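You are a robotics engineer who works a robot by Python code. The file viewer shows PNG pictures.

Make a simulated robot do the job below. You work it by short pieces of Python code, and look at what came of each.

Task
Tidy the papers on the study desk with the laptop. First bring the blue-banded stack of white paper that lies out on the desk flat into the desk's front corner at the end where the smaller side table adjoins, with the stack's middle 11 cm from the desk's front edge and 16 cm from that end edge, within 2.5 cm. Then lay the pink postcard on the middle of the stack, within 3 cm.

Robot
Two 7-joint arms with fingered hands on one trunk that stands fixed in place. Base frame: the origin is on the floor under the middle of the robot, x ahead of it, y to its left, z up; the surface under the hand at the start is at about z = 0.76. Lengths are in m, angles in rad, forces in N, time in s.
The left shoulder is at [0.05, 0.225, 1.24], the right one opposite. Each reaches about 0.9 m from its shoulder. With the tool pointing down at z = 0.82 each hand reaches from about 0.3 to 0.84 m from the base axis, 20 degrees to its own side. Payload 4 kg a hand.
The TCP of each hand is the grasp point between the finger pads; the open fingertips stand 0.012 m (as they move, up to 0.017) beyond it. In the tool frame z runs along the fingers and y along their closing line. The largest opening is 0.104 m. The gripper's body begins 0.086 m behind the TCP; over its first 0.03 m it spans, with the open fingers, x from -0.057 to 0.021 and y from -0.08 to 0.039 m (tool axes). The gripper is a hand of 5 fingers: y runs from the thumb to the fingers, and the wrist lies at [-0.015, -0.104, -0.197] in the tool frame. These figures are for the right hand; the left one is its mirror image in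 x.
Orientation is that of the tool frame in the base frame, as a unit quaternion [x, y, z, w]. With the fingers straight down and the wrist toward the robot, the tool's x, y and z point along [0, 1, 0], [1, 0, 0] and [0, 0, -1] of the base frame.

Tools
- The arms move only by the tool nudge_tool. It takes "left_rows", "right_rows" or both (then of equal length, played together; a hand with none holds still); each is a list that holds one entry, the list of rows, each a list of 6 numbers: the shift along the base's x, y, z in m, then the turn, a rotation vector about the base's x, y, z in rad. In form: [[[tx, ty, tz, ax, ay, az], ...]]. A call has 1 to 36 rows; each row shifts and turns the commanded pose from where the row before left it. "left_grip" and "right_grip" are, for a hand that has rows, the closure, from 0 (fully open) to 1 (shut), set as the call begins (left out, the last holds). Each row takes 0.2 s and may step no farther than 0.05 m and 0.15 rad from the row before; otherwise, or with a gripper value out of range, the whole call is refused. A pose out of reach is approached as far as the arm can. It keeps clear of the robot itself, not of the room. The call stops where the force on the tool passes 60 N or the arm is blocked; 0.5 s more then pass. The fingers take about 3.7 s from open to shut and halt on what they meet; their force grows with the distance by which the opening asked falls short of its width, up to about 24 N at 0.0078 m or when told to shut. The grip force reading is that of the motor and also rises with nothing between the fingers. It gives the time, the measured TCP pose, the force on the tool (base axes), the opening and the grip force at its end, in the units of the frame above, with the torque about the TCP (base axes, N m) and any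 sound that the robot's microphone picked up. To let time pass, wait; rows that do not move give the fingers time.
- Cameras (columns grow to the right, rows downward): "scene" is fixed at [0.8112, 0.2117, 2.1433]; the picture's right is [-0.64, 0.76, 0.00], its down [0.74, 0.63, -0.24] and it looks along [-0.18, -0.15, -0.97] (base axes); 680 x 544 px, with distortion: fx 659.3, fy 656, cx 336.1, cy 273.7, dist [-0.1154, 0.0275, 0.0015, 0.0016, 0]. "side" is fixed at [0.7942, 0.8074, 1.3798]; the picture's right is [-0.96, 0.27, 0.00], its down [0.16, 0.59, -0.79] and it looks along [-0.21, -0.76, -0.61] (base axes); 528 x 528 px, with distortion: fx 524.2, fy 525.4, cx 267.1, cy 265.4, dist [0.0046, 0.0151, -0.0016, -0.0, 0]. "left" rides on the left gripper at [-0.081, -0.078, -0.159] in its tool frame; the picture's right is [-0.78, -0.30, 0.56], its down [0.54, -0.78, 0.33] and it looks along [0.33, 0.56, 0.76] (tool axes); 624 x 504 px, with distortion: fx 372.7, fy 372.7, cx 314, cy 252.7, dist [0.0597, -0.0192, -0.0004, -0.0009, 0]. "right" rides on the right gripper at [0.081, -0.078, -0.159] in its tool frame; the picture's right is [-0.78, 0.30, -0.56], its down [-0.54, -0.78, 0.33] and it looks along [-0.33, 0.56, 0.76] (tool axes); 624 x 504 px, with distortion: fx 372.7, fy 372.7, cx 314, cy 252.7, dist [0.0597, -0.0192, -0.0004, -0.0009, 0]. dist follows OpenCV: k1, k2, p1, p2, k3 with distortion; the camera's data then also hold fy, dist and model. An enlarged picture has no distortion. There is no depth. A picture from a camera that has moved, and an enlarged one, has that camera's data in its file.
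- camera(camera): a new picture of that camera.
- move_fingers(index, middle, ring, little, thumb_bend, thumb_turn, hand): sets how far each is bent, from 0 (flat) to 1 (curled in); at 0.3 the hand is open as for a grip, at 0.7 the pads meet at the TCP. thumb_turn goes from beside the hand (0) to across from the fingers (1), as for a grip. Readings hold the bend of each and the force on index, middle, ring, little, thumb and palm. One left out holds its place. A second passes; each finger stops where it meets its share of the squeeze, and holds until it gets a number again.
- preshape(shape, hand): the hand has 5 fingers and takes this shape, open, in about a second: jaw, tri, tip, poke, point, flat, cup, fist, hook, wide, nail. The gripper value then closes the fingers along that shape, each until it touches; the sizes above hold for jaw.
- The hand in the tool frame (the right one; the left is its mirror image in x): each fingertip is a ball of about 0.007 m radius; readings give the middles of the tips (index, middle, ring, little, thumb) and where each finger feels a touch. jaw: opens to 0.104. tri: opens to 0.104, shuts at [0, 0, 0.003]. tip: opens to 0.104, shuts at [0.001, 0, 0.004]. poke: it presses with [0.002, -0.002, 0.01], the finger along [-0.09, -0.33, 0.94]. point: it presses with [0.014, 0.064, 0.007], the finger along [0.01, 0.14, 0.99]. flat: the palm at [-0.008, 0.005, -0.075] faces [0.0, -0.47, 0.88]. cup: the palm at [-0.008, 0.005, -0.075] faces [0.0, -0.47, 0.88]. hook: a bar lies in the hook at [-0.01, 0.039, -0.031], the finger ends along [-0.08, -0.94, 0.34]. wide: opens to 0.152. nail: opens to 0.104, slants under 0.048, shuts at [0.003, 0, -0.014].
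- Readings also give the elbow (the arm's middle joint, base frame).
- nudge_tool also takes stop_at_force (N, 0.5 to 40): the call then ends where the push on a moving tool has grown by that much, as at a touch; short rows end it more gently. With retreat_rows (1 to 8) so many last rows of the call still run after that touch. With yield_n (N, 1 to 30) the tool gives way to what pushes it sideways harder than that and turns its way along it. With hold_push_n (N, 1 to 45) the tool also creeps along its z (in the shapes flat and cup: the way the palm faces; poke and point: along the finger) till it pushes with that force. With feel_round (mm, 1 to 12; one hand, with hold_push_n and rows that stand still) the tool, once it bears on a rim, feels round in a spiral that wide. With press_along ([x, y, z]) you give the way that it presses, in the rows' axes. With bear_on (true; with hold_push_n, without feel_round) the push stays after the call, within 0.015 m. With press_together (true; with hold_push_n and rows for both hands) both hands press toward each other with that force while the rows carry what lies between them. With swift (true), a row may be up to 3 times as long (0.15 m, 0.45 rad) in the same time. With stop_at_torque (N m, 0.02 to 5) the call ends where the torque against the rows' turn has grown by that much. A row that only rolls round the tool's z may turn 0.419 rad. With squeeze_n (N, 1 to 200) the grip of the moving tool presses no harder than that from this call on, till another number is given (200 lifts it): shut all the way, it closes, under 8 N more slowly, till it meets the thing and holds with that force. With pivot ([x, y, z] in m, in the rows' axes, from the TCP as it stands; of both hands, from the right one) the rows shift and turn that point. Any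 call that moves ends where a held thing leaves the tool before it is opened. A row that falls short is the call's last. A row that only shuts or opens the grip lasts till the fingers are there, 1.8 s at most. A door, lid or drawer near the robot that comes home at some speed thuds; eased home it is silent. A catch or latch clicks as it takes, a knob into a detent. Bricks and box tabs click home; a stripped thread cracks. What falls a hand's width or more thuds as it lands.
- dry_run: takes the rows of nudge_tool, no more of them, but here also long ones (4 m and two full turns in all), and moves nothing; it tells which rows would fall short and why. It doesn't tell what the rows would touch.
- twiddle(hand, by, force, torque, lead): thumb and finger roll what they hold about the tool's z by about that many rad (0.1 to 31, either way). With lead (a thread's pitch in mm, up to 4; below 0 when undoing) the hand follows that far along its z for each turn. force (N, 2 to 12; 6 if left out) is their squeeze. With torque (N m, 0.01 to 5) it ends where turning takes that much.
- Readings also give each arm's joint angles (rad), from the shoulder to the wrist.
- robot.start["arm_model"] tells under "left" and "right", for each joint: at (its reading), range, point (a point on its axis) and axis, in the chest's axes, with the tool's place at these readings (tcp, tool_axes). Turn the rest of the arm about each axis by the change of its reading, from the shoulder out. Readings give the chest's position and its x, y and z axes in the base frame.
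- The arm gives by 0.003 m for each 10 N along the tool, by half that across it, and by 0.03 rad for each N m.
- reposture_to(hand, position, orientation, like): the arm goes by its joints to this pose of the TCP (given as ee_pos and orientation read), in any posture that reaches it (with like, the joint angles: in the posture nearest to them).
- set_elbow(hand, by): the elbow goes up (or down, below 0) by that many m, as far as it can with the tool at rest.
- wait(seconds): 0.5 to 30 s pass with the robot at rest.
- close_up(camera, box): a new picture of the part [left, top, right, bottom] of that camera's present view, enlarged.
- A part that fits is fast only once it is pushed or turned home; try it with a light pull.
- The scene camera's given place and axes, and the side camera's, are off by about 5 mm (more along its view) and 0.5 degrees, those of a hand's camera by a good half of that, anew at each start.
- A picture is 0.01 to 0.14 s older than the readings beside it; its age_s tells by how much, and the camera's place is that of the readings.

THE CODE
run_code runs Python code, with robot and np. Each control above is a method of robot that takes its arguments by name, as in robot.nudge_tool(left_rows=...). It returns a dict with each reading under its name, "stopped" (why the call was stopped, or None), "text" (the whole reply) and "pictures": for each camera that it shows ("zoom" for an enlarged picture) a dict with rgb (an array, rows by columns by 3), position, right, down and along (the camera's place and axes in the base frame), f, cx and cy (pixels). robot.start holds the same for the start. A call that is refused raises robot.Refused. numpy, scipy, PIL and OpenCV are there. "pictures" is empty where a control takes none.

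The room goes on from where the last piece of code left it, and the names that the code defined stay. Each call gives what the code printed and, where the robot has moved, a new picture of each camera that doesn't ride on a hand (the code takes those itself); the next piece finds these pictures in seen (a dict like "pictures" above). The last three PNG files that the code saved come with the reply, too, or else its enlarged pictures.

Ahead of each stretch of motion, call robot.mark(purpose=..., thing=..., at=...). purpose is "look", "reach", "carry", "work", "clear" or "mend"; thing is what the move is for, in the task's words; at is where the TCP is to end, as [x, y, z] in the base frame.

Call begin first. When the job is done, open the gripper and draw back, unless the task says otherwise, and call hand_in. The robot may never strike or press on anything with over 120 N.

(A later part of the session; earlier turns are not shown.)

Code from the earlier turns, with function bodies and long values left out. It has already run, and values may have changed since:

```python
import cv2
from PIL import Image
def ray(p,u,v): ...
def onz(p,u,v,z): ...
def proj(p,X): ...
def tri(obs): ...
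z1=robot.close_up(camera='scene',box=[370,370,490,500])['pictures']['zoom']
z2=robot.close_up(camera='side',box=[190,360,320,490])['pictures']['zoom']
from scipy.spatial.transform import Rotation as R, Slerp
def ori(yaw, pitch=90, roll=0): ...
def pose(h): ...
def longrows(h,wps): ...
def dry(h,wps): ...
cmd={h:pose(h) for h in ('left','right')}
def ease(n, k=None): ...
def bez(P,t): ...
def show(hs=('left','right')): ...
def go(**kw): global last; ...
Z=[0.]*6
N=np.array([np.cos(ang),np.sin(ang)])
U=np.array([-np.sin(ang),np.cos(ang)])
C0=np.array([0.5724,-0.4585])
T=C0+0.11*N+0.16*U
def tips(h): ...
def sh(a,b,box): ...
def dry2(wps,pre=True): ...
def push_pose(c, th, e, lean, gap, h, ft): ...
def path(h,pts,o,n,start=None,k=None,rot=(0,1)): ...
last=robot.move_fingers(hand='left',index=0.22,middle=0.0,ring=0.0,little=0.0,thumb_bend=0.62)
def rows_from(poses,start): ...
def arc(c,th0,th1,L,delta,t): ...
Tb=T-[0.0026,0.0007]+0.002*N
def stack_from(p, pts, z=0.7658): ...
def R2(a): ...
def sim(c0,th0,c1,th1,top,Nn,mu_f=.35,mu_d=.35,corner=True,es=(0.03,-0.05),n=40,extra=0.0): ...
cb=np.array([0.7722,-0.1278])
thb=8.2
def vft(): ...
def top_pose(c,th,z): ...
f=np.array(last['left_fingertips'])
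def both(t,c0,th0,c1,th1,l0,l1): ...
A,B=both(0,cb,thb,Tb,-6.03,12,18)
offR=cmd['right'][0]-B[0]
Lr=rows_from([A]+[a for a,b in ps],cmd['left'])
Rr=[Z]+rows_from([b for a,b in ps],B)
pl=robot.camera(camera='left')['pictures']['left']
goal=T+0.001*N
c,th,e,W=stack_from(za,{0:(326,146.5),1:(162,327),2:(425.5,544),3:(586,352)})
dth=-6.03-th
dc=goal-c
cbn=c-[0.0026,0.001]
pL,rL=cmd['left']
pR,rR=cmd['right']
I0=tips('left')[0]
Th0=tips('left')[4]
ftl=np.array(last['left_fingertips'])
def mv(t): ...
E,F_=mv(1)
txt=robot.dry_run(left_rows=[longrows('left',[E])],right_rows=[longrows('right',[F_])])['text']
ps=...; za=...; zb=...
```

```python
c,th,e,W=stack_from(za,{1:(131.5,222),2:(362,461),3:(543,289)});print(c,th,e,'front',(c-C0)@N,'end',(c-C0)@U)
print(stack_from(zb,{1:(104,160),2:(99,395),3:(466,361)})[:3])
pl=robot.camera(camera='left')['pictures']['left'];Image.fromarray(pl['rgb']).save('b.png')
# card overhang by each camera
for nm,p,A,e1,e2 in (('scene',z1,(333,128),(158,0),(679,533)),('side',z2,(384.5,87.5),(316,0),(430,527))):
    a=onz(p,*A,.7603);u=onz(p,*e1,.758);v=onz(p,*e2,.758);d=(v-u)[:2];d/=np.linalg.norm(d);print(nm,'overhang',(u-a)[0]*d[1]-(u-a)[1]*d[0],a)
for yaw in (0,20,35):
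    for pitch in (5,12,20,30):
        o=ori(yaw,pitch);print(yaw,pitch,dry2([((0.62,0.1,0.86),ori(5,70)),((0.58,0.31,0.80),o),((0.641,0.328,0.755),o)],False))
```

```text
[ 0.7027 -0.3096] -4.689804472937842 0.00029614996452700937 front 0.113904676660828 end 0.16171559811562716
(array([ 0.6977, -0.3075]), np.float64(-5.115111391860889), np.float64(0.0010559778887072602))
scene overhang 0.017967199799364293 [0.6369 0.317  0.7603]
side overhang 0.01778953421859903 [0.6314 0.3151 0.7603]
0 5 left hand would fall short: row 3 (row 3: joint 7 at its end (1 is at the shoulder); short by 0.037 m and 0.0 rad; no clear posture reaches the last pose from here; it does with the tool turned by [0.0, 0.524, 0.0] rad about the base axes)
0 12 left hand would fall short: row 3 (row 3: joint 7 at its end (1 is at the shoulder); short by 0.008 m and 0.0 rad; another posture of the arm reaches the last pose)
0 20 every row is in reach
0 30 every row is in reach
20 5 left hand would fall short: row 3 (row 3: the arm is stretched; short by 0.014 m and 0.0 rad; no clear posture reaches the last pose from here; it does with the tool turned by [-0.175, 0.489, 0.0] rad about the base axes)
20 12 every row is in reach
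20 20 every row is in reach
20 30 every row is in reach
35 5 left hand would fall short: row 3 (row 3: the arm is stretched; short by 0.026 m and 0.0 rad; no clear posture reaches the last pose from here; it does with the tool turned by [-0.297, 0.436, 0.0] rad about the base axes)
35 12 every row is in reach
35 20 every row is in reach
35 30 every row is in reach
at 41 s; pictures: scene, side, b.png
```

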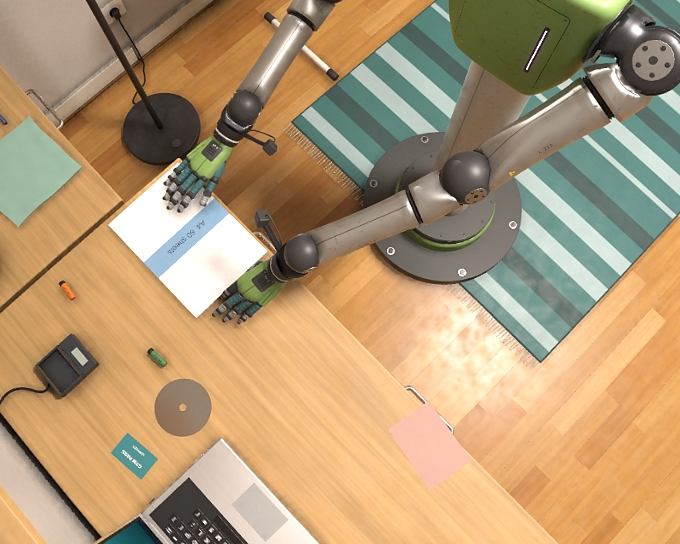

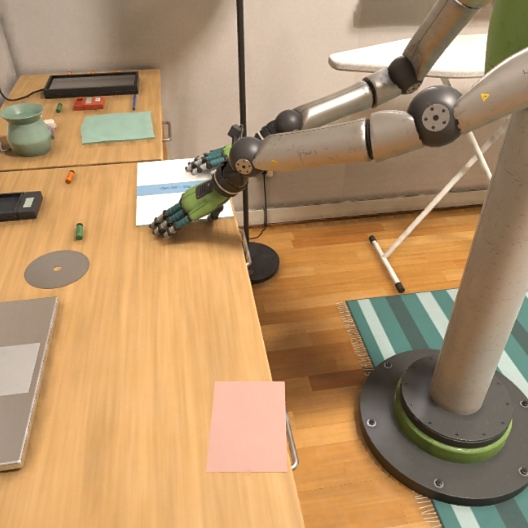

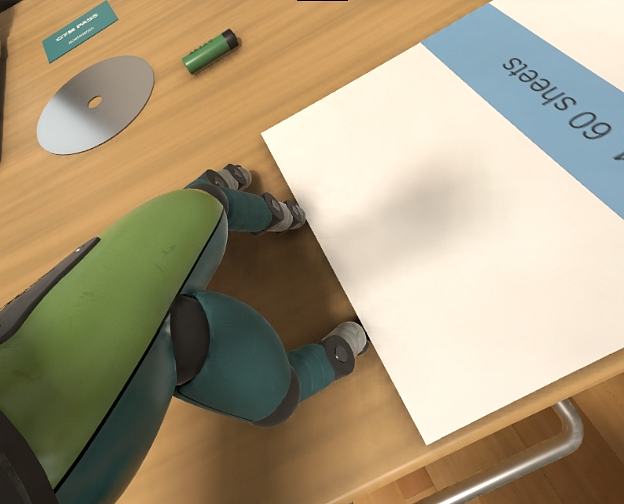

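```python
stack_c=np.array([0.7002,-0.3095])
robot.mark(purpose='clear',thing='blue-banded stack of white paper',at=[0.43,-0.43,0.89])
p=cmd['left'][0];pr=cmd['right'][0]
qL=p+[-0.01,0.035,0.045];qR=pr+[-0.01,0,0.05]
for i in range(2):
    go(left_rows=path('left',[qL],None,3),right_rows=path('right',[qR],None,3))
    if not last['stopped']:break
print(tips('left'))
if tips('left')[:,2].min()>0.79:
    last=robot.preshape(shape='tri',hand='left');show(['left'])
```

```text
t 41.6 stopped stopped in row 2 (left hand): the held thing left the tool; the commanded pose is now the measured one
left {'ee_pos': [0.6732, -0.1201, 0.786], 'orientation': [0.755, 0.635, -0.14, 0.08], 'wrist_force': [-0.1, 0.7, -0.4], 'torque': [0.03, 0.03, 0.02], 'width': 0.0651, 'gripper_force': 0.1, 'shape': 'fingers', 'bend': [0.23, 0.0, 0.0, 0.0, 0.63, 1.0], 'finger forces': [0.1, 0.0, 0.0, 0.0, 0.1, 0.1], 'fingertips': [[-0.0068, 0.0672, -0.0014], [0.0112, 0.1057, -0.0196], [0.0332, 0.0968, -0.0246], [0.0544, 0.0761, -0.0371], [-0.0131, -0.0132, -0.001]], 'joint angles': [0.869, -0.183, -0.768, 0.656, 0.468, -0.794, 0.532], 'elbow': [0.3212, 0.1489, 1.0296], "joints allow a turn about the tool's z of": [0.524, -0.524]}
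right {'ee_pos': [0.5796, -0.3712, 0.7373], 'orientation': [0.706, 0.685, 0.128, 0.128], 'wrist_force': [-0.1, -0.4, 0.6], 'torque': [-0.04, 0.01, 0.0], 'width': 0.0962, 'gripper_force': 0.0, 'shape': 'flat', 'bend': [0.0, 0.02, 0.0, 0.0, 0.7, 0.0], 'finger forces': [0.1, 0.0, 0.0, 0.1, 0.0, 0.1], 'fingertips': [[0.0124, 0.0963, -0.025], [-0.0115, 0.1035, -0.0185], [-0.0329, 0.0981, -0.0241], [-0.0551, 0.0763, -0.036], [0.0396, 0.0568, -0.0471]], 'joint angles': [0.072, 0.607, -0.26, 1.471, 0.244, -0.436, 0.442], 'elbow': [0.0892, -0.4209, 0.9496], "joints allow a turn about the tool's z of": [1.047, -0.349]}
["left joints allow a turn about the tool's z of: [0.524, -0.524]", "right joints allow a turn about the tool's z of: [1.047, -0.349]", 'stopped in row 2 (left hand): the held thing left the tool; the commanded pose is now the measured one']
t 42.7 stopped None
left {'ee_pos': [0.6668, -0.1041, 0.8088], 'orientation': [0.755, 0.635, -0.14, 0.08], 'wrist_force': [-0.9, -0.6, -0.2], 'torque': [0.03, -0.03, -0.01], 'width': 0.0677, 'gripper_force': 0.0, 'shape': 'fingers', 'bend': [0.22, 0.0, 0.0, 0.0, 0.62, 1.0], 'finger forces': [0.0, 0.0, 0.0, 0.1, 0.1, 0.0], 'fingertips': [[-0.0078, 0.0689, -0.0021], [0.0112, 0.1057, -0.0196], [0.0332, 0.0968, -0.0246], [0.0544, 0.0761, -0.0371], [-0.0131, -0.0132, -0.001]], 'joint angles': [0.878, -0.061, -0.911, 0.852, 0.557, -0.876, 0.646], 'elbow': [0.3257, 0.1871, 1.0295], "joints allow a turn about the tool's z of": [0.873, -0.698]}
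right {'ee_pos': [0.576, -0.3704, 0.7653], 'orientation': [0.706, 0.685, 0.128, 0.127], 'wrist_force': [0.8, 0.1, 0.0], 'torque': [-0.02, 0.0, -0.03], 'width': 0.0962, 'gripper_force': 0.1, 'shape': 'flat', 'bend': [0.0, 0.0, 0.0, 0.0, 0.7, 0.0], 'finger forces': [0.1, 0.0, 0.0, 0.0, 0.0, 0.1], 'fingertips': [[0.0124, 0.0963, -0.025], [-0.0114, 0.106, -0.019], [-0.0329, 0.0981, -0.0241], [-0.0551, 0.0763, -0.036], [0.0396, 0.0568, -0.0471]], 'joint angles': [0.052, 0.644, -0.239, 1.569, 0.262, -0.51, 0.456], 'elbow': [0.0814, -0.4293, 0.9574], "joints allow a turn about the tool's z of": [1.222, -0.349]}
["left joints allow a turn about the tool's z of: [0.873, -0.698]", "right joints allow a turn about the tool's z of: [1.222, -0.349]"]
[[ 0.7335 -0.1232  0.8093]
 [ 0.7745 -0.1068  0.8178]
 [ 0.7697 -0.0831  0.8162]
 [ 0.754  -0.0557  0.8226]
 [ 0.6519 -0.1137  0.8146]]
t 43.6 stopped None
left {'ee_pos': [0.6669, -0.1044, 0.809], 'orientation': [0.755, 0.635, -0.14, 0.08], 'wrist_force': [0.4, 0.3, -0.3], 'torque': [-0.02, 0.0, 0.02], 'width': 0.0992, 'gripper_force': 0.1, 'shape': 'tri', 'bend': [0.3, 0.28, 0.91, 0.91, 0.34, 0.98], 'finger forces': [0.0, 0.0, 0.1, 0.0, 0.1, 0.1], 'fingertips': [[-0.0088, 0.0589, 0.0034], [0.0091, 0.0633, 0.0046], [0.0254, -0.0071, -0.0486], [0.0374, -0.008, -0.0544], [-0.0017, -0.0579, 0.0024]], 'joint angles': [0.88, -0.063, -0.909, 0.852, 0.557, -0.876, 0.644], 'elbow': [0.3269, 0.186, 1.0296]}
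at 44 s; pictures: scene, side
```

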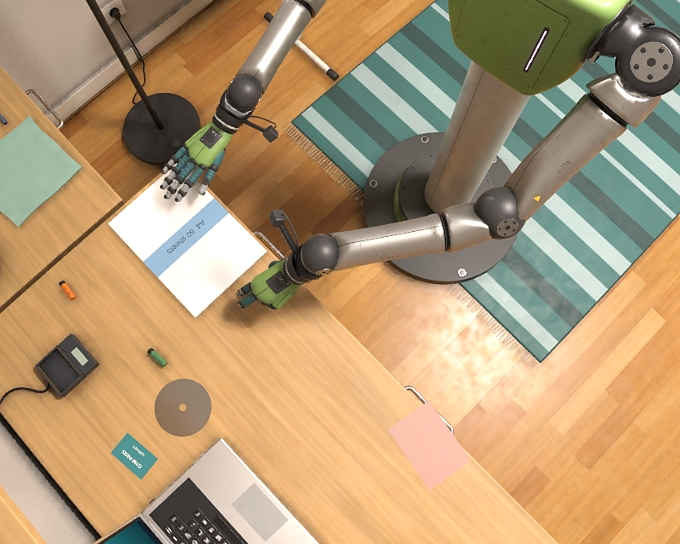

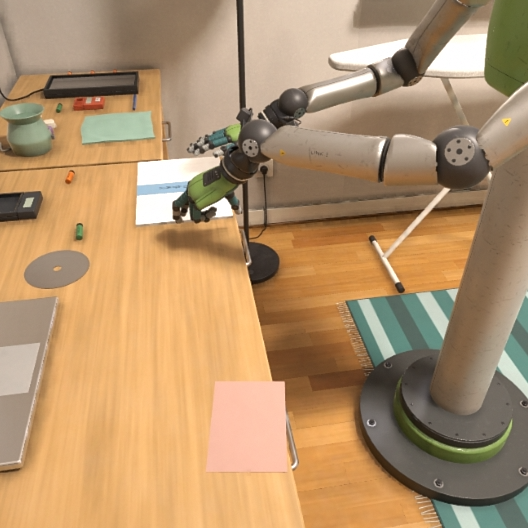

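```python
Ac=np.array([0.6320,0.3168]);E0=Ac+0.018*N   # card corner, desk edge beside it
o=ori(18,17)
thumb_t=np.array([0,-0.023,0.003])
P=np.r_[E0-0.022*N-0.028*U,0.765];q=P-o.apply(thumb_t);print(q)
robot.mark(purpose='reach',thing='pink postcard',at=list(map(float,q)))
p=cmd['left'][0];pr=cmd['right'][0]
Lr=path('left',[(0.63,0.02,0.85),(0.60,0.20,0.84),q],o,17,rot=(0.05,0.97))
Rr=path('right',[pr+[-0.04,-0.01,0.07],(0.44,-0.43,0.87)],ori(-3,78),9)+[Z]*8
t=robot.dry_run(left_rows=[Lr],right_rows=[Rr])['text'];print(t)
if 'every row' in t:
    go(left_rows=Lr,right_rows=Rr,left_grip=0.7);print(tips('left'))
    pl=robot.camera(camera='left')['pictures']['left'];Image.fromarray(pl['rgb']).save('b.png')
    za=robot.close_up(camera='scene',box=[370,370,490,500])['pictures']['zoom']
    zb=robot.close_up(camera='side',box=[200,310,370,480])['pictures']['zoom']
    Image.fromarray(np.hstack([za['rgb'][:528],zb['rgb']])).save('a.png')
```

```text
[0.6287 0.2906 0.7879]
every row is in reach
left fingertips at the last pose, as now bent (base frame): [[0.65, 0.288, 0.844], [0.647, 0.306, 0.848], [0.574, 0.299, 0.795], [0.565, 0.309, 0.797], [0.615, 0.284, 0.732]]
right fingertips at the last pose, as now bent (base frame): [[0.529, -0.422, 0.913], [0.539, -0.446, 0.909], [0.529, -0.467, 0.913], [0.503, -0.488, 0.92], [0.488, -0.392, 0.927]]
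t 47.4 stopped None
left {'ee_pos': [0.6293, 0.2889, 0.7892], 'orientation': [0.472, 0.65, 0.482, 0.349], 'wrist_force': [-0.7, -0.2, -0.1], 'torque': [-0.01, -0.02, 0.03], 'width': 0.0289, 'gripper_force': 0.1, 'shape': 'tri', 'bend': [0.58, 0.58, 0.95, 0.96, 0.59, 1.0], 'finger forces': [0.0, 0.0, 0.0, 0.1, 0.0, 0.1], 'fingertips': [[-0.0088, 0.0233, 0.0037], [0.009, 0.0232, 0.0038], [0.0254, -0.007, -0.0545], [0.0365, -0.0083, -0.0623], [0.0, -0.0228, 0.0037]], 'joint angles': [0.332, 0.403, -0.873, 1.007, -1.726, -1.18, 2.431], 'elbow': [0.1699, 0.3466, 0.9321], "joints allow a turn about the tool's z of": [1.571, -1.396]}
right {'ee_pos': [0.4392, -0.4289, 0.8699], 'orientation': [0.719, 0.686, 0.074, 0.078], 'wrist_force': [-0.9, 0.5, 0.3], 'torque': [0.0, -0.04, -0.01], 'width': 0.0962, 'gripper_force': 0.1, 'shape': 'flat', 'bend': [0.0, 0.0, 0.0, 0.0, 0.7, 0.0], 'finger forces': [0.0, 0.1, 0.1, 0.0, 0.1, 0.1], 'fingertips': [[0.0124, 0.0963, -0.025], [-0.0114, 0.106, -0.019], [-0.0329, 0.0981, -0.0241], [-0.0551, 0.0763, -0.036], [0.0396, 0.0568, -0.0471]], 'joint angles': [-0.515, 1.014, 0.209, 2.075, 0.548, -0.724, 0.574], 'elbow': [-0.0215, -0.5244, 1.0714], "joints allow a turn about the tool's z of": [4.538, -0.524]}
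["left joints allow a turn about the tool's z of: [1.571, -1.396]", "right joints allow a turn about the tool's z of: [4.538, -0.524]"]
[[0.6419 0.2837 0.8104]
 [0.6364 0.3007 0.8103]
 [0.5699 0.2962 0.7984]
 [0.559  0.3043 0.7995]
 [0.6263 0.288  0.7663]]
at 47 s; pictures: scene, side, b.png, a.png
```

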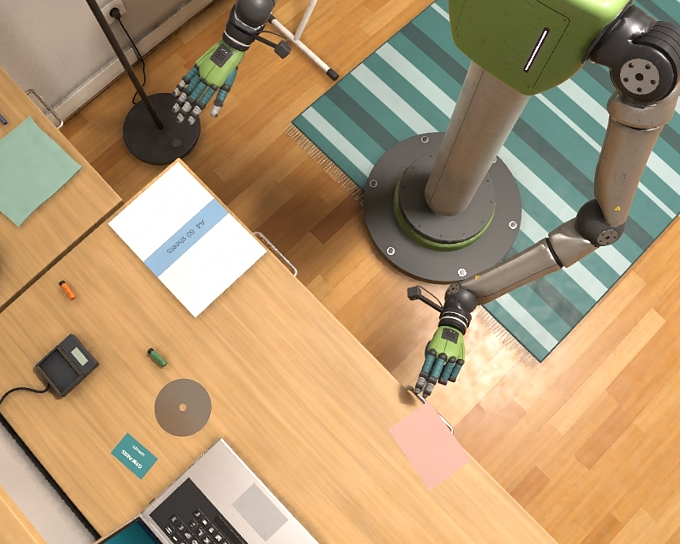

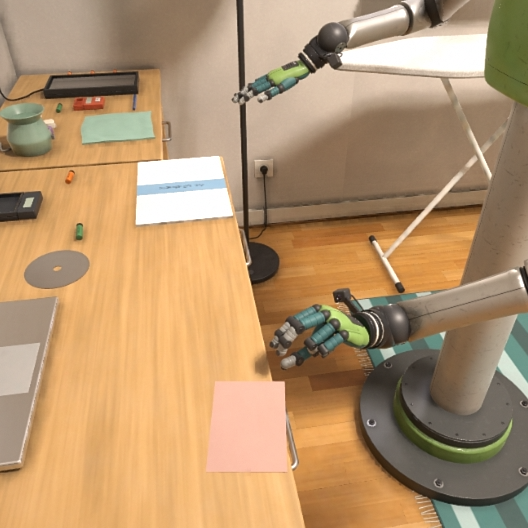

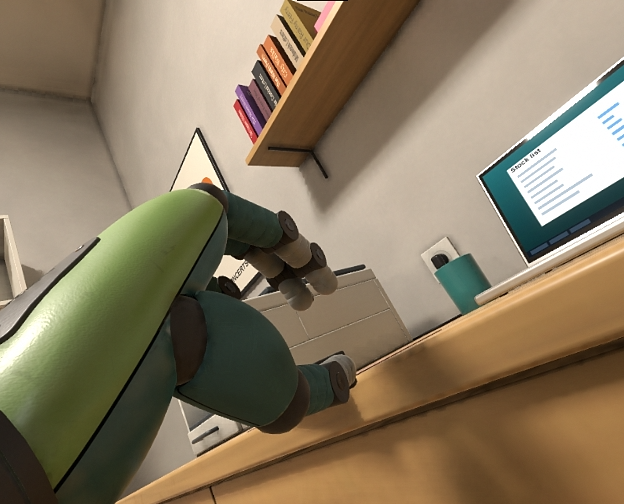

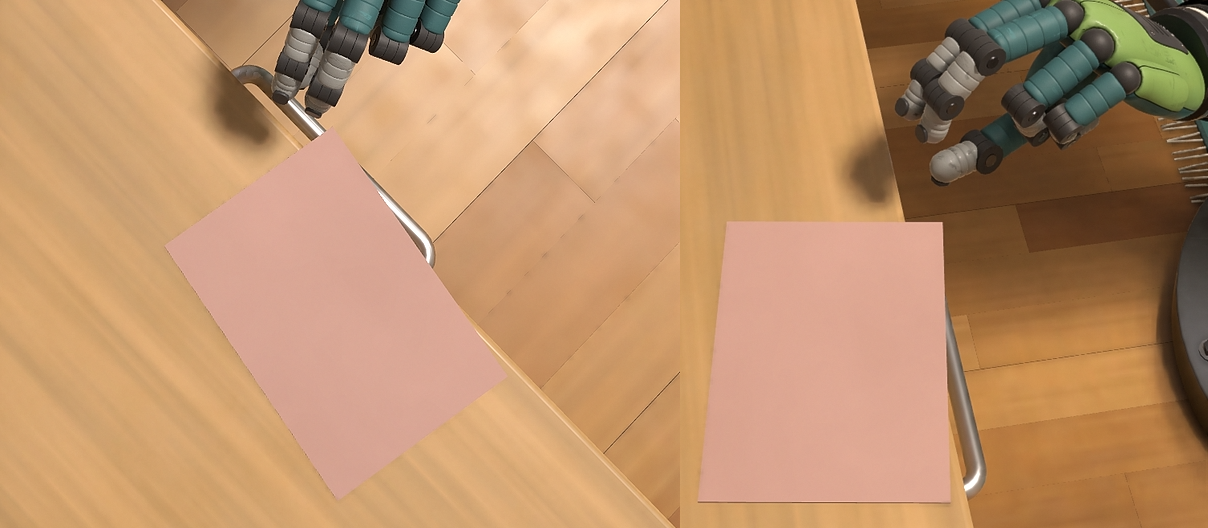

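```python
def overlay(p,pts,r=0.007,col=(255,0,0)):
    im=np.ascontiguousarray(p['rgb']).copy()
    for X in pts:
        u,v=proj(p,X);d=(X-p['position'])@p['along'];cv2.circle(im,(int(round(u)),int(round(v))),int(round(r*p['f']/d)),col,1,cv2.LINE_AA)
    return im
def look(X,half=(45,44,55),fn='a.png',ov=True):
    out=[];ims=[]
    for cam,hf in zip(('scene','side','left'),half):
        p=robot.camera(camera=cam)['pictures'][cam];u,v=proj(p,X);Hh,Ww=p['rgb'].shape[:2]
        hw=hf*Ww/Hh;u=np.clip(u,hw,Ww-hw);v=np.clip(v,hf,Hh-hf)
        z=robot.close_up(camera=cam,box=[int(u-hw),int(v-hf),int(u+hw),int(v+hf)])['pictures']['zoom'];out.append(z)
        Image.fromarray(overlay(z,tips('left')[[0,1,4]]) if ov else z['rgb']).save(cam+'.png')
    return out
zs,zd,zl=look(tips('left')[4]+[0.005,0.012,0.008])
for z in (zs,zd,zl):print([proj(z,t) for t in tips('left')[[0,1,4]]],proj(z,np.r_[Ac,.7602]))
```

```text
[array([296.5646, 257.8833]), array([346.0779, 278.2296]), array([318.4674, 239.3288])] [371.0654 307.1098]
[array([207.0777, 131.0031]), array([247.4968, 175.7813]), array([268.6589, 251.0958])] [279.7187 356.5634]
[array([317.2794, -98.8631]), array([204.1966, -23.1758]), array([386.1645, 295.8727])] [283.8378 420.491 ]
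at 47 s; pictures: scene.png, side.png, left.png
```

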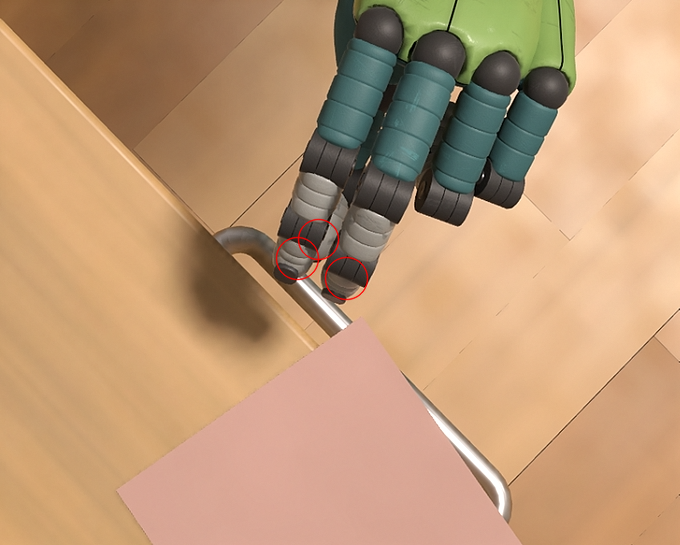

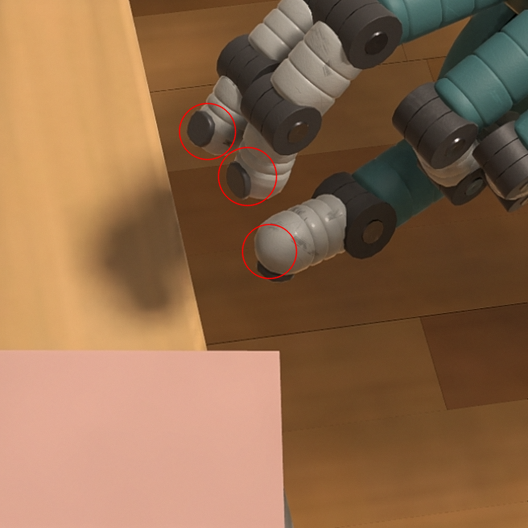

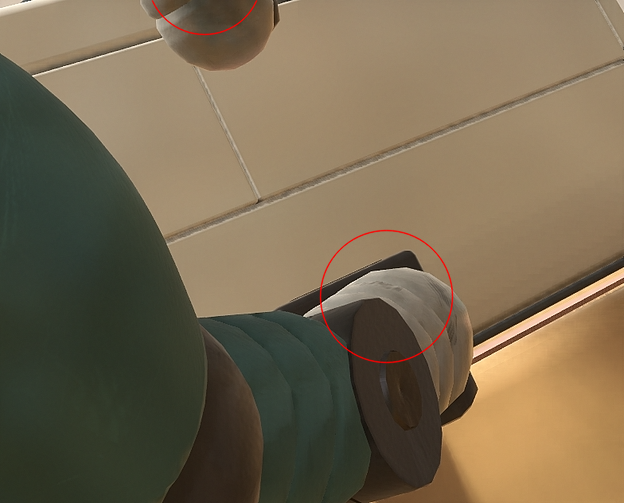

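```python
def simcard(a0,a1,L,mu,c2,n0=-0.0125,r=0.0075):
    # desk frame x=n (inward), y=u ; card corner A at (-0.018,0)
    th=np.radians(-9.7);c=np.array([-0.018,0])-R2(th)@[-.0525,-.074]
    nrm=R2(th)@[0,1];P=np.array([n0,0.]);P[1]=(-r-(P[0]+0.018)*nrm[0])/nrm[1]
    mind=9
    for i in range(200):
        a=np.radians(a0+(a1-a0)*i/200);v=L/200*np.array([-np.sin(a),np.cos(a)])
        nrm=R2(th)@[0,1];tg=R2(th)@[1,0];rr=P+r*nrm-c;pr_=np.array([-rr[1],rr[0]]);M=np.eye(2)+np.outer(pr_,pr_)/c2
        F=np.linalg.solve(M,v)
        if abs(F@tg)>mu*(F@nrm):
            F=nrm+mu*np.sign(F@tg)*tg;F*=(v@nrm)/((M@F)@nrm)
        c=c+F;th+=pr_@F/c2;P=P+v;mind=min(mind,rr@tg+.0525)
    A=c+R2(th)@[-.0525,-.074]
    return np.round([-A[0]*1e3,c[0]*1e3,np.degrees(th),mind*1e3],1)
for a0,a1,L in ((16,8,.05),(18,8,.05),(20,8,.06),(15,8,.06)):
    print(a0,a1,L,[simcard(a0,a1,L,mu,c2).tolist() for mu,c2 in((.35,.0082),(.25,.0082),(.35,.0024))])
```

```text
16 8 0.05 [[27.9, 49.6, -23.3, 6.9], [27.9, 49.6, -23.3, 6.9], [27.2, 56.6, -32.1, 6.9]]
18 8 0.05 [[28.7, 48.9, -23.5, 6.9], [28.7, 48.9, -23.5, 6.9], [28.0, 55.9, -32.4, 6.9]]
20 8 0.06 [[31.8, 48.3, -26.6, 6.9], [30.7, 49.1, -26.3, 6.9], [30.7, 56.0, -37.6, 6.9]]
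15 8 0.06 [[29.2, 50.5, -26.2, 6.9], [28.8, 50.8, -26.0, 6.9], [28.3, 58.2, -37.0, 6.9]]
at 47 s; pictures: none, as the robot has not moved
```

```python
Ac=np.array([0.635,0.317]);E0=Ac+0.018*N
def D(n,u,z):return np.r_[E0+n*N+u*U,z]
th0=tips('left')[4];print('thumb n,u',(th0[:2]-E0)@N,(th0[:2]-E0)@U)
pts=[D(-0.021,-0.028,.765),D(-0.015,-0.024,.7625),D(-0.012,-0.018,.762),D(-0.012,-0.013,.762),D(-0.0122,-0.0085,.762)]
P=np.array([-0.0122,-0.0085]);steps=[5,6,6,6,6,6,6,6,5,3];acc=0
for st in steps:
    a=np.radians(19-10*(acc+st/2)/55);acc+=st;P=P+st*1e-3*np.array([-np.sin(a),np.cos(a)]);pts.append(D(*P,.762))
rows=[list(map(float,np.r_[b-a,0,0,0])) for a,b in zip([th0]+pts[:-1],pts)]
robot.mark(purpose='work',thing='pink postcard',at=list(map(float,cmd['left'][0]+pts[-1]-th0)))
t=robot.dry_run(left_rows=[rows])['text'];print(t)
if 'every row' in t:
    go(left_rows=rows);print(tips('left'))
    zs,zd,zl=look(tips('left')[4]+[0.035,0.03,0.0],half=(55,75,75))
```

```text
thumb n,u -0.02356088550488795 -0.029783678736814426
every row is in reach
left fingertips at the last pose, as now bent (base frame): [[0.647, 0.36, 0.805], [0.642, 0.377, 0.805], [0.575, 0.372, 0.794], [0.564, 0.381, 0.795], [0.631, 0.364, 0.761]]
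t 50.9 stopped None
left {'ee_pos': [0.6348, 0.3659, 0.7836], 'orientation': [0.472, 0.651, 0.482, 0.348], 'wrist_force': [0.0, -0.2, 0.1], 'torque': [-0.03, -0.01, 0.01], 'width': 0.0289, 'gripper_force': 0.0, 'shape': 'tri', 'bend': [0.58, 0.58, 0.95, 0.96, 0.59, 1.0], 'finger forces': [0.0, 0.1, 0.1, 0.0, 0.1, 0.0], 'fingertips': [[-0.0088, 0.0233, 0.0037], [0.009, 0.0232, 0.0038], [0.0254, -0.007, -0.0545], [0.0365, -0.0083, -0.0623], [0.0, -0.0228, 0.0037]], 'joint angles': [0.358, 0.494, -0.874, 0.92, -1.731, -1.15, 2.592], 'elbow': [0.174, 0.3782, 0.9509], "joints allow a turn about the tool's z of": [5.236, -1.222]}
["left joints allow a turn about the tool's z of: [5.236, -1.222]"]
[[0.6474 0.3607 0.8048]
 [0.6419 0.3777 0.8047]
 [0.5754 0.3731 0.7929]
 [0.5645 0.3812 0.794 ]
 [0.6318 0.365  0.7607]]
at 51 s; pictures: scene, side, scene.png, side.png, left.png
```

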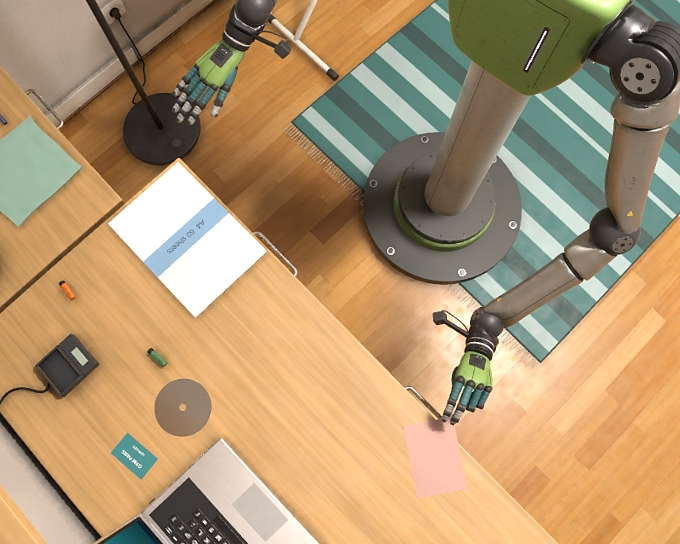

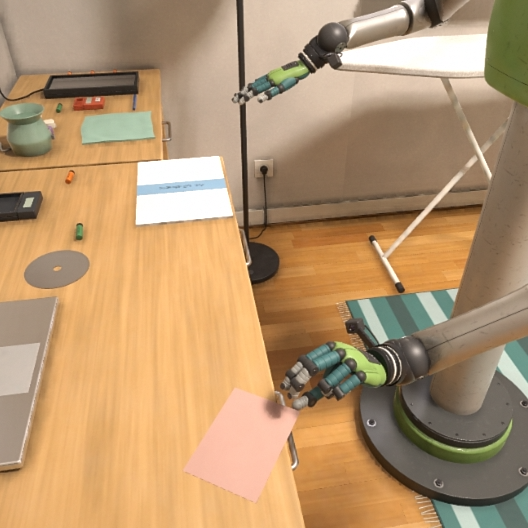

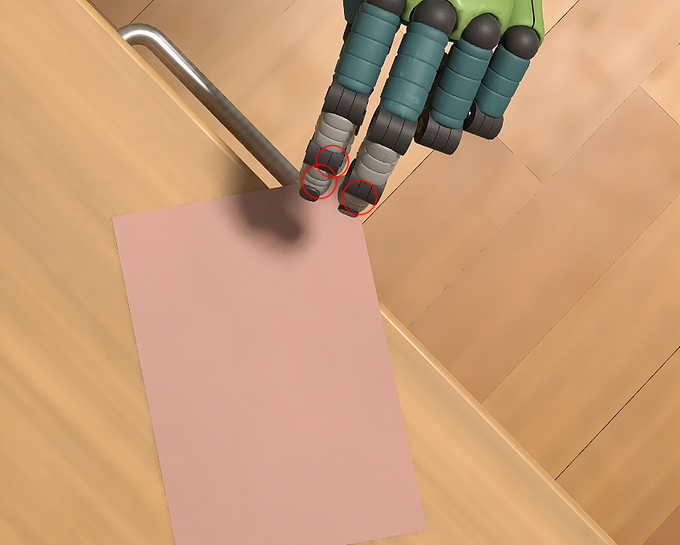

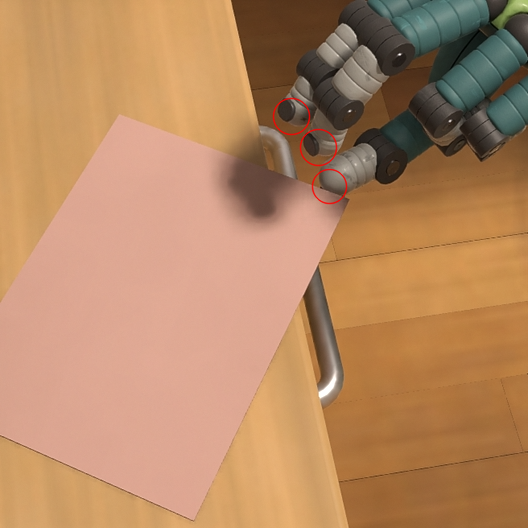

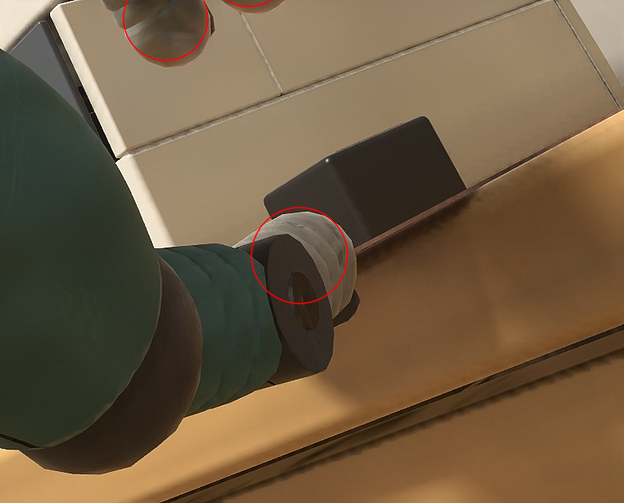

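```python
MC=np.array([[-.0525,-.074],[.0525,-.074],[.0525,.074],[-.0525,.074]])
def rect_from(p,pts,M,z):
    ks=list(pts);W=np.array([onz(p,*pts[k],z)[:2] for k in ks]);m=M[ks]
    a=m-m.mean(0);b=W-W.mean(0);th=np.arctan2((a[:,0]*b[:,1]-a[:,1]*b[:,0]).sum(),(a*b).sum())
    c=W.mean(0)-R2(th)@m.mean(0)
    return c,np.degrees(th),np.abs(m@R2(th).T+c-W).max(),M@R2(th).T+c
r1=rect_from(zd,{0:(348.5,199.5),1:(120,114),3:(194.5,520.5)},MC,.7603);o1=Ac-onz(z2,384.5,87.5,.7603)[:2]
r2=rect_from(zs,{1:(112,217),3:(426,527)},MC,.7603);o2=Ac-onz(z1,333,128,.7603)[:2]
print(r1[0]+o1,r1[1:3],r1[3]+o1);print(r2[0]+o2,r2[1:3],r2[3]+o2)
A2=(r1[3][0]+o1+r2[3][0]+o2)/2;thc=np.radians((r1[1]+r2[1])/2)
print('overhang',-(A2-E0)@N,'thumb in card frame',R2(thc).T@(tips('left')[4][:2]-A2))
for yaw in (18,12):
  for loc in ((0.017,0.013),(0.016,0.015),(0.018,0.016)):
    G=A2+R2(thc)@loc;l=R2(np.radians(yaw))@[0,0.009]
    print(yaw,loc,G,'to desk',-(G-E0)@N,'middle',R2(thc).T@(G+l-A2),'index',R2(thc).T@(G-l-A2))
```

```text
[0.7167 0.3982] (np.float64(-39.73724340487731), np.float64(0.0008244449807206511)) [[0.629  0.3748]
 [0.7097 0.3077]
 [0.8043 0.4215]
 [0.7236 0.4886]]
[0.716  0.3972] (np.float64(-39.7700260506524), np.float64(0.0005971275384930586)) [[0.6283 0.3739]
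 [0.709  0.3068]
 [0.8037 0.4205]
 [0.723  0.4877]]
overhang 0.030336499885065742 thumb in card frame [ 0.0084 -0.0052]
18 (0.017, 0.013) [0.65   0.3735] to desk 0.008979733556306598 middle [0.0094 0.0178] index [0.0246 0.0082]
18 (0.016, 0.015) [0.6505 0.3757] to desk 0.008701083603249902 middle [0.0084 0.0198] index [0.0236 0.0102]
18 (0.018, 0.016) [0.6527 0.3752] to desk 0.006482445686945989 middle [0.0104 0.0208] index [0.0256 0.0112]
12 (0.017, 0.013) [0.65   0.3735] to desk 0.008979733556306598 middle [0.0099 0.0186] index [0.0241 0.0074]
12 (0.016, 0.015) [0.6505 0.3757] to desk 0.008701083603249902 middle [0.0089 0.0206] index [0.0231 0.0094]
12 (0.018, 0.016) [0.6527 0.3752] to desk 0.006482445686945989 middle [0.0109 0.0216] index [0.0251 0.0104]
at 51 s; pictures: none, as the robot has not moved
```

```python
G=A2+R2(thc)@[0.014,0.0111]
o=ori(15,17);q=np.r_[G,0.755]-o.apply([0,-0.008,0.003]);print(q)
back=np.r_[R2(thc)@[0,-1],0]
p=cmd['left'][0]
rows=path('left',[p+back*0.005+[0,0,-0.008],p+back*0.003+[0,0,-0.023],q],o,7)
robot.mark(purpose='reach',thing='pink postcard',at=list(map(float,q)))
t=robot.dry_run(left_rows=[rows])['text'];print(t)
if 'every row' in t:
    go(left_rows=rows);print(tips('left'))
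    zs,zd,zl=look(q+[0.005,0.0,0.0],half=(45,50,70))
```

```text
[0.646  0.3738 0.7635]
every row is in reach
left fingertips at the last pose, as now bent (base frame): [[0.658, 0.367, 0.785], [0.653, 0.384, 0.785], [0.586, 0.383, 0.773], [0.577, 0.393, 0.775], [0.642, 0.372, 0.741]]
t 52.6 stopped None
left {'ee_pos': [0.646, 0.3733, 0.7632], 'orientation': [0.489, 0.636, 0.474, 0.363], 'wrist_force': [0.5, -0.1, -0.4], 'torque': [0.0, -0.03, 0.01], 'width': 0.0289, 'gripper_force': 0.0, 'shape': 'tri', 'bend': [0.58, 0.58, 0.95, 0.96, 0.59, 1.0], 'finger forces': [0.1, 0.0, 0.1, 0.0, 0.0, 0.0], 'fingertips': [[-0.0088, 0.0233, 0.0037], [0.009, 0.0232, 0.0038], [0.0254, -0.007, -0.0545], [0.0365, -0.0083, -0.0623], [0.0, -0.0228, 0.0037]], 'joint angles': [0.433, 0.443, -0.941, 0.696, -1.808, -1.166, 2.782], 'elbow': [0.1941, 0.3636, 0.9531], "joints allow a turn about the tool's z of": [5.061, -0.524]}
["left joints allow a turn about the tool's z of: [5.061, -0.524]"]
[[0.6582 0.3674 0.7844]
 [0.6536 0.3846 0.7843]
 [0.5871 0.3838 0.7722]
 [0.5766 0.3925 0.7732]
 [0.6431 0.3726 0.7403]]
at 53 s; pictures: scene, side, scene.png, side.png, left.png
```

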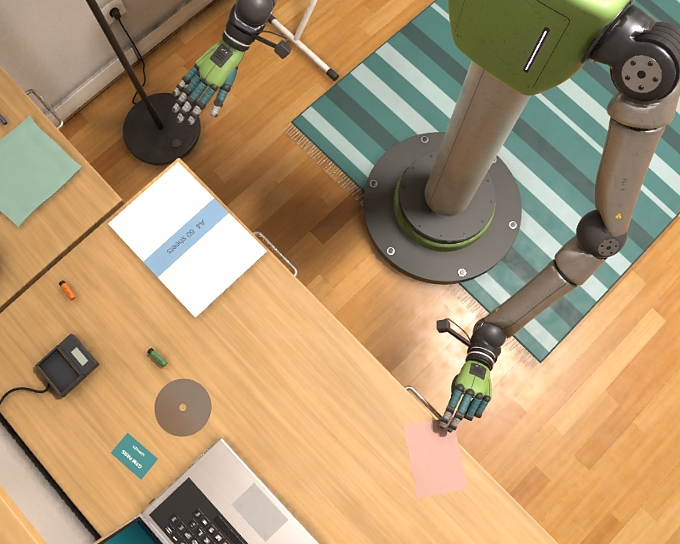

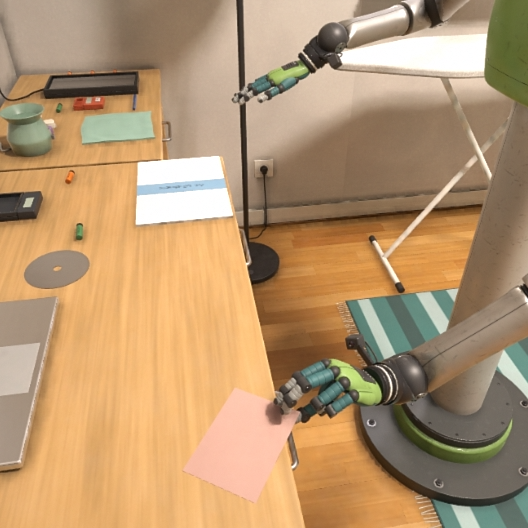

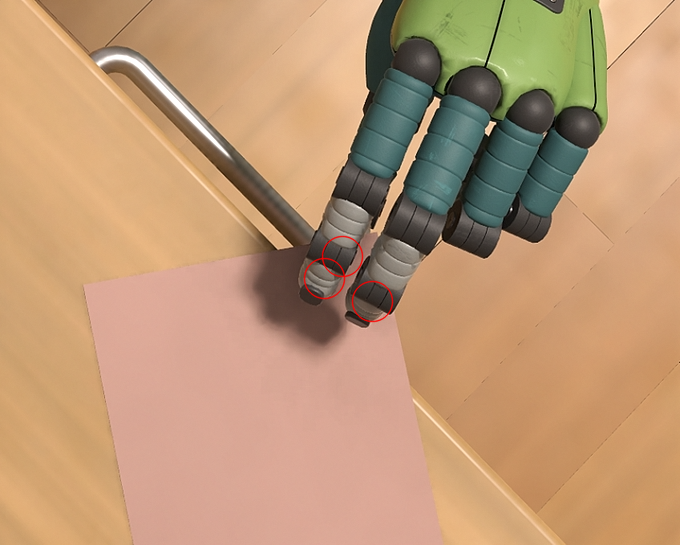

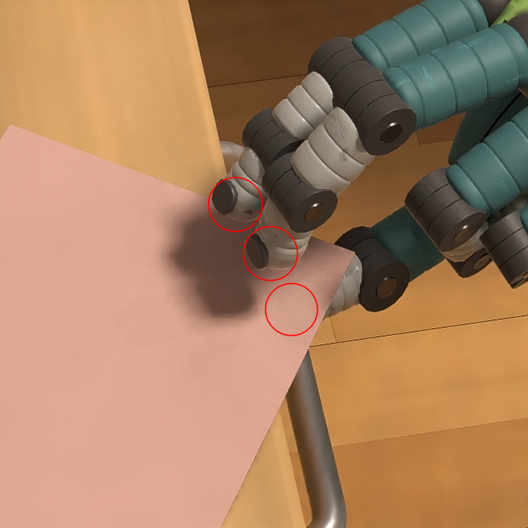

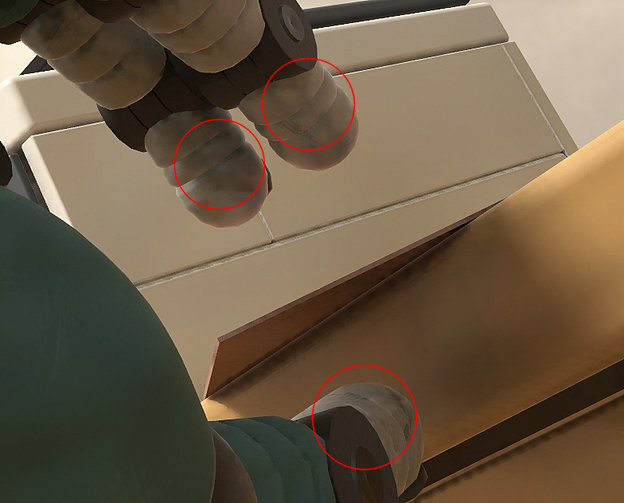

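```python
go(left_rows=[Z],left_grip=1.0,squeeze_n=4);print(tips('left'))
zs,zd,zl=look(q+[0.005,0.0,0.0],half=(45,50,70),ov=False)
```

```text
t 54.1 stopped None
left {'ee_pos': [0.6461, 0.373, 0.7634], 'orientation': [0.489, 0.635, 0.474, 0.364], 'wrist_force': [0.1, -0.7, 0.3], 'mean force': [0.13, -0.08, -0.25], 'torque': [0.0, 0.02, 0.02], 'width': 0.0, 'gripper_force': 3.9, 'shape': 'tri', 'bend': [0.7, 0.7, 0.96, 0.97, 0.69, 1.0], 'finger forces': [2.4, 1.7, 0.0, 0.0, 3.8, 0.0], 'fingertips': [[-0.0088, 0.0046, 0.0041], [0.009, 0.0049, 0.004], [0.0245, -0.007, -0.0568], [0.0361, -0.0077, -0.0625], [-0.0004, -0.0079, 0.002]], 'touch': [[-0.0086, -0.0009, 0.0052], [0.0085, -0.0005, 0.0047], None, None, [0.0009, -0.0011, 0.0007]], 'joint angles': [0.433, 0.443, -0.941, 0.698, -1.806, -1.166, 2.782], 'elbow': [0.1941, 0.3636, 0.9531], "joints allow a turn about the tool's z of": [5.061, -0.524]}
["left joints allow a turn about the tool's z of: [5.061, -0.524]"]
[[0.6534 0.3658 0.7666]
 [0.6489 0.383  0.767 ]
 [0.5853 0.3822 0.7729]
 [0.5768 0.392  0.7739]
 [0.6459 0.3725 0.7553]]
at 54 s; pictures: scene, side, scene.png, side.png, left.png
```

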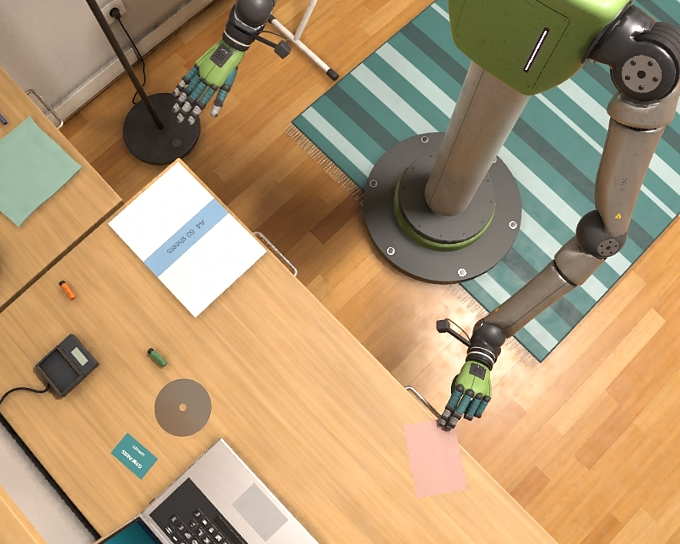

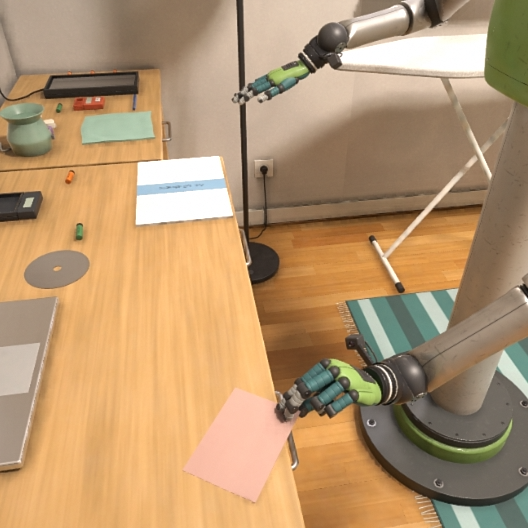

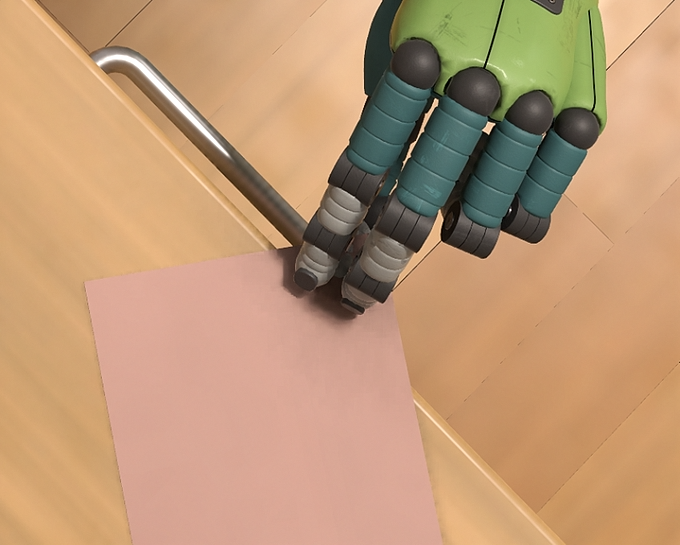

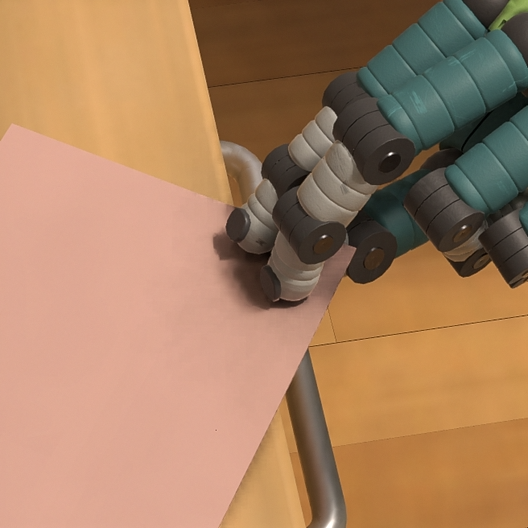

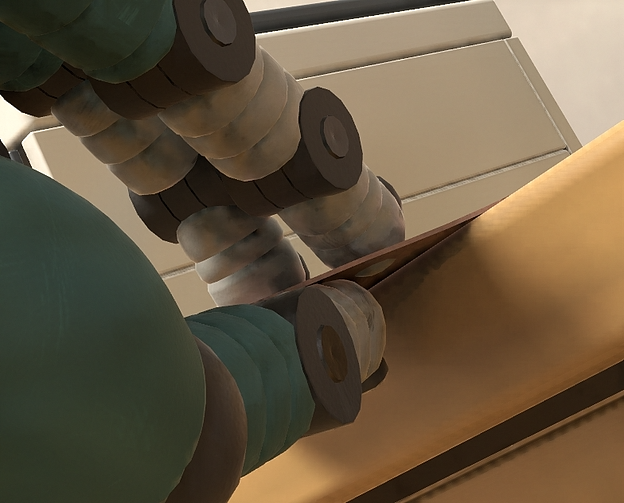

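```python
q1=np.array([0.655,0.27,0.885]);o1_=ori(5,24)
for z in (0.79,0.81,0.85):
  for yaw in (-35,-42,-48):
    a=np.radians(yaw);P=np.r_[stack_c-0.078*np.array([np.cos(a),np.sin(a)]),z];ok=None
    for pitch in (25,30,35,40,43,46,50,55):
        r=dry2([(q1,o1_),((0.64,-0.1,0.92),ori(-30,45)),(P,ori(yaw,pitch))],False)
        if 'every row' in r: ok=pitch;break
    print(z,yaw,P,ok)
robot.mark(purpose='carry',thing='pink postcard',at=[0.642,-0.257,0.79])
p=cmd['left'][0]
go(left_rows=path('left',[p+[0,0,0.06],p+[0.003,-0.01,0.115],q1],o1_,11,rot=(0.3,1)));print(tips('left'))
zs,zd,zl=look(q1+[0.06,0.0,-0.03],half=(65,90,150),ov=False)
```

```text
0.79 -35 [ 0.6363 -0.2648  0.79  ] 55
0.79 -42 [ 0.6422 -0.2573  0.79  ] 46
0.79 -48 [ 0.648  -0.2515  0.79  ] 55
0.81 -35 [ 0.6363 -0.2648  0.81  ] 40
0.81 -42 [ 0.6422 -0.2573  0.81  ] 40
0.81 -48 [ 0.648  -0.2515  0.81  ] 43
0.85 -35 [ 0.6363 -0.2648  0.85  ] 30
0.85 -42 [ 0.6422 -0.2573  0.85  ] 25
0.85 -48 [ 0.648  -0.2515  0.85  ] 35
t 56.7 stopped None
left {'ee_pos': [0.6551, 0.2697, 0.8855], 'orientation': [0.568, 0.619, 0.398, 0.369], 'wrist_force': [0.1, -0.2, 0.3], 'torque': [-0.02, 0.02, -0.01], 'width': 0.0, 'gripper_force': 4.1, 'shape': 'tri', 'bend': [0.7, 0.71, 0.99, 1.0, 0.69, 1.0], 'finger forces': [1.8, 1.5, 0.0, 0.0, 3.3, 0.0], 'fingertips': [[-0.0088, 0.0046, 0.0041], [0.0079, 0.0043, 0.0024], [0.0247, -0.0064, -0.0614], [0.0356, -0.0058, -0.0679], [-0.0004, -0.0079, 0.002]], 'touch': [[-0.0084, -0.0015, 0.0043], [0.0086, -0.0001, 0.004], None, None, [-0.0015, -0.0019, 0.003]], 'joint angles': [0.339, 0.646, -0.815, 1.471, -1.468, -0.806, 2.197], 'elbow': [0.1614, 0.4247, 0.974], "joints allow a turn about the tool's z of": [5.061, -2.967]}
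["left joints allow a turn about the tool's z of: [5.061, -2.967]"]
[[0.6614 0.2614 0.888 ]
 [0.6584 0.2779 0.8884]
 [0.5946 0.2896 0.9048]
 [0.5881 0.3    0.908 ]
 [0.6537 0.2691 0.8775]]
at 57 s; pictures: scene, side, scene.png, side.png, left.png
```

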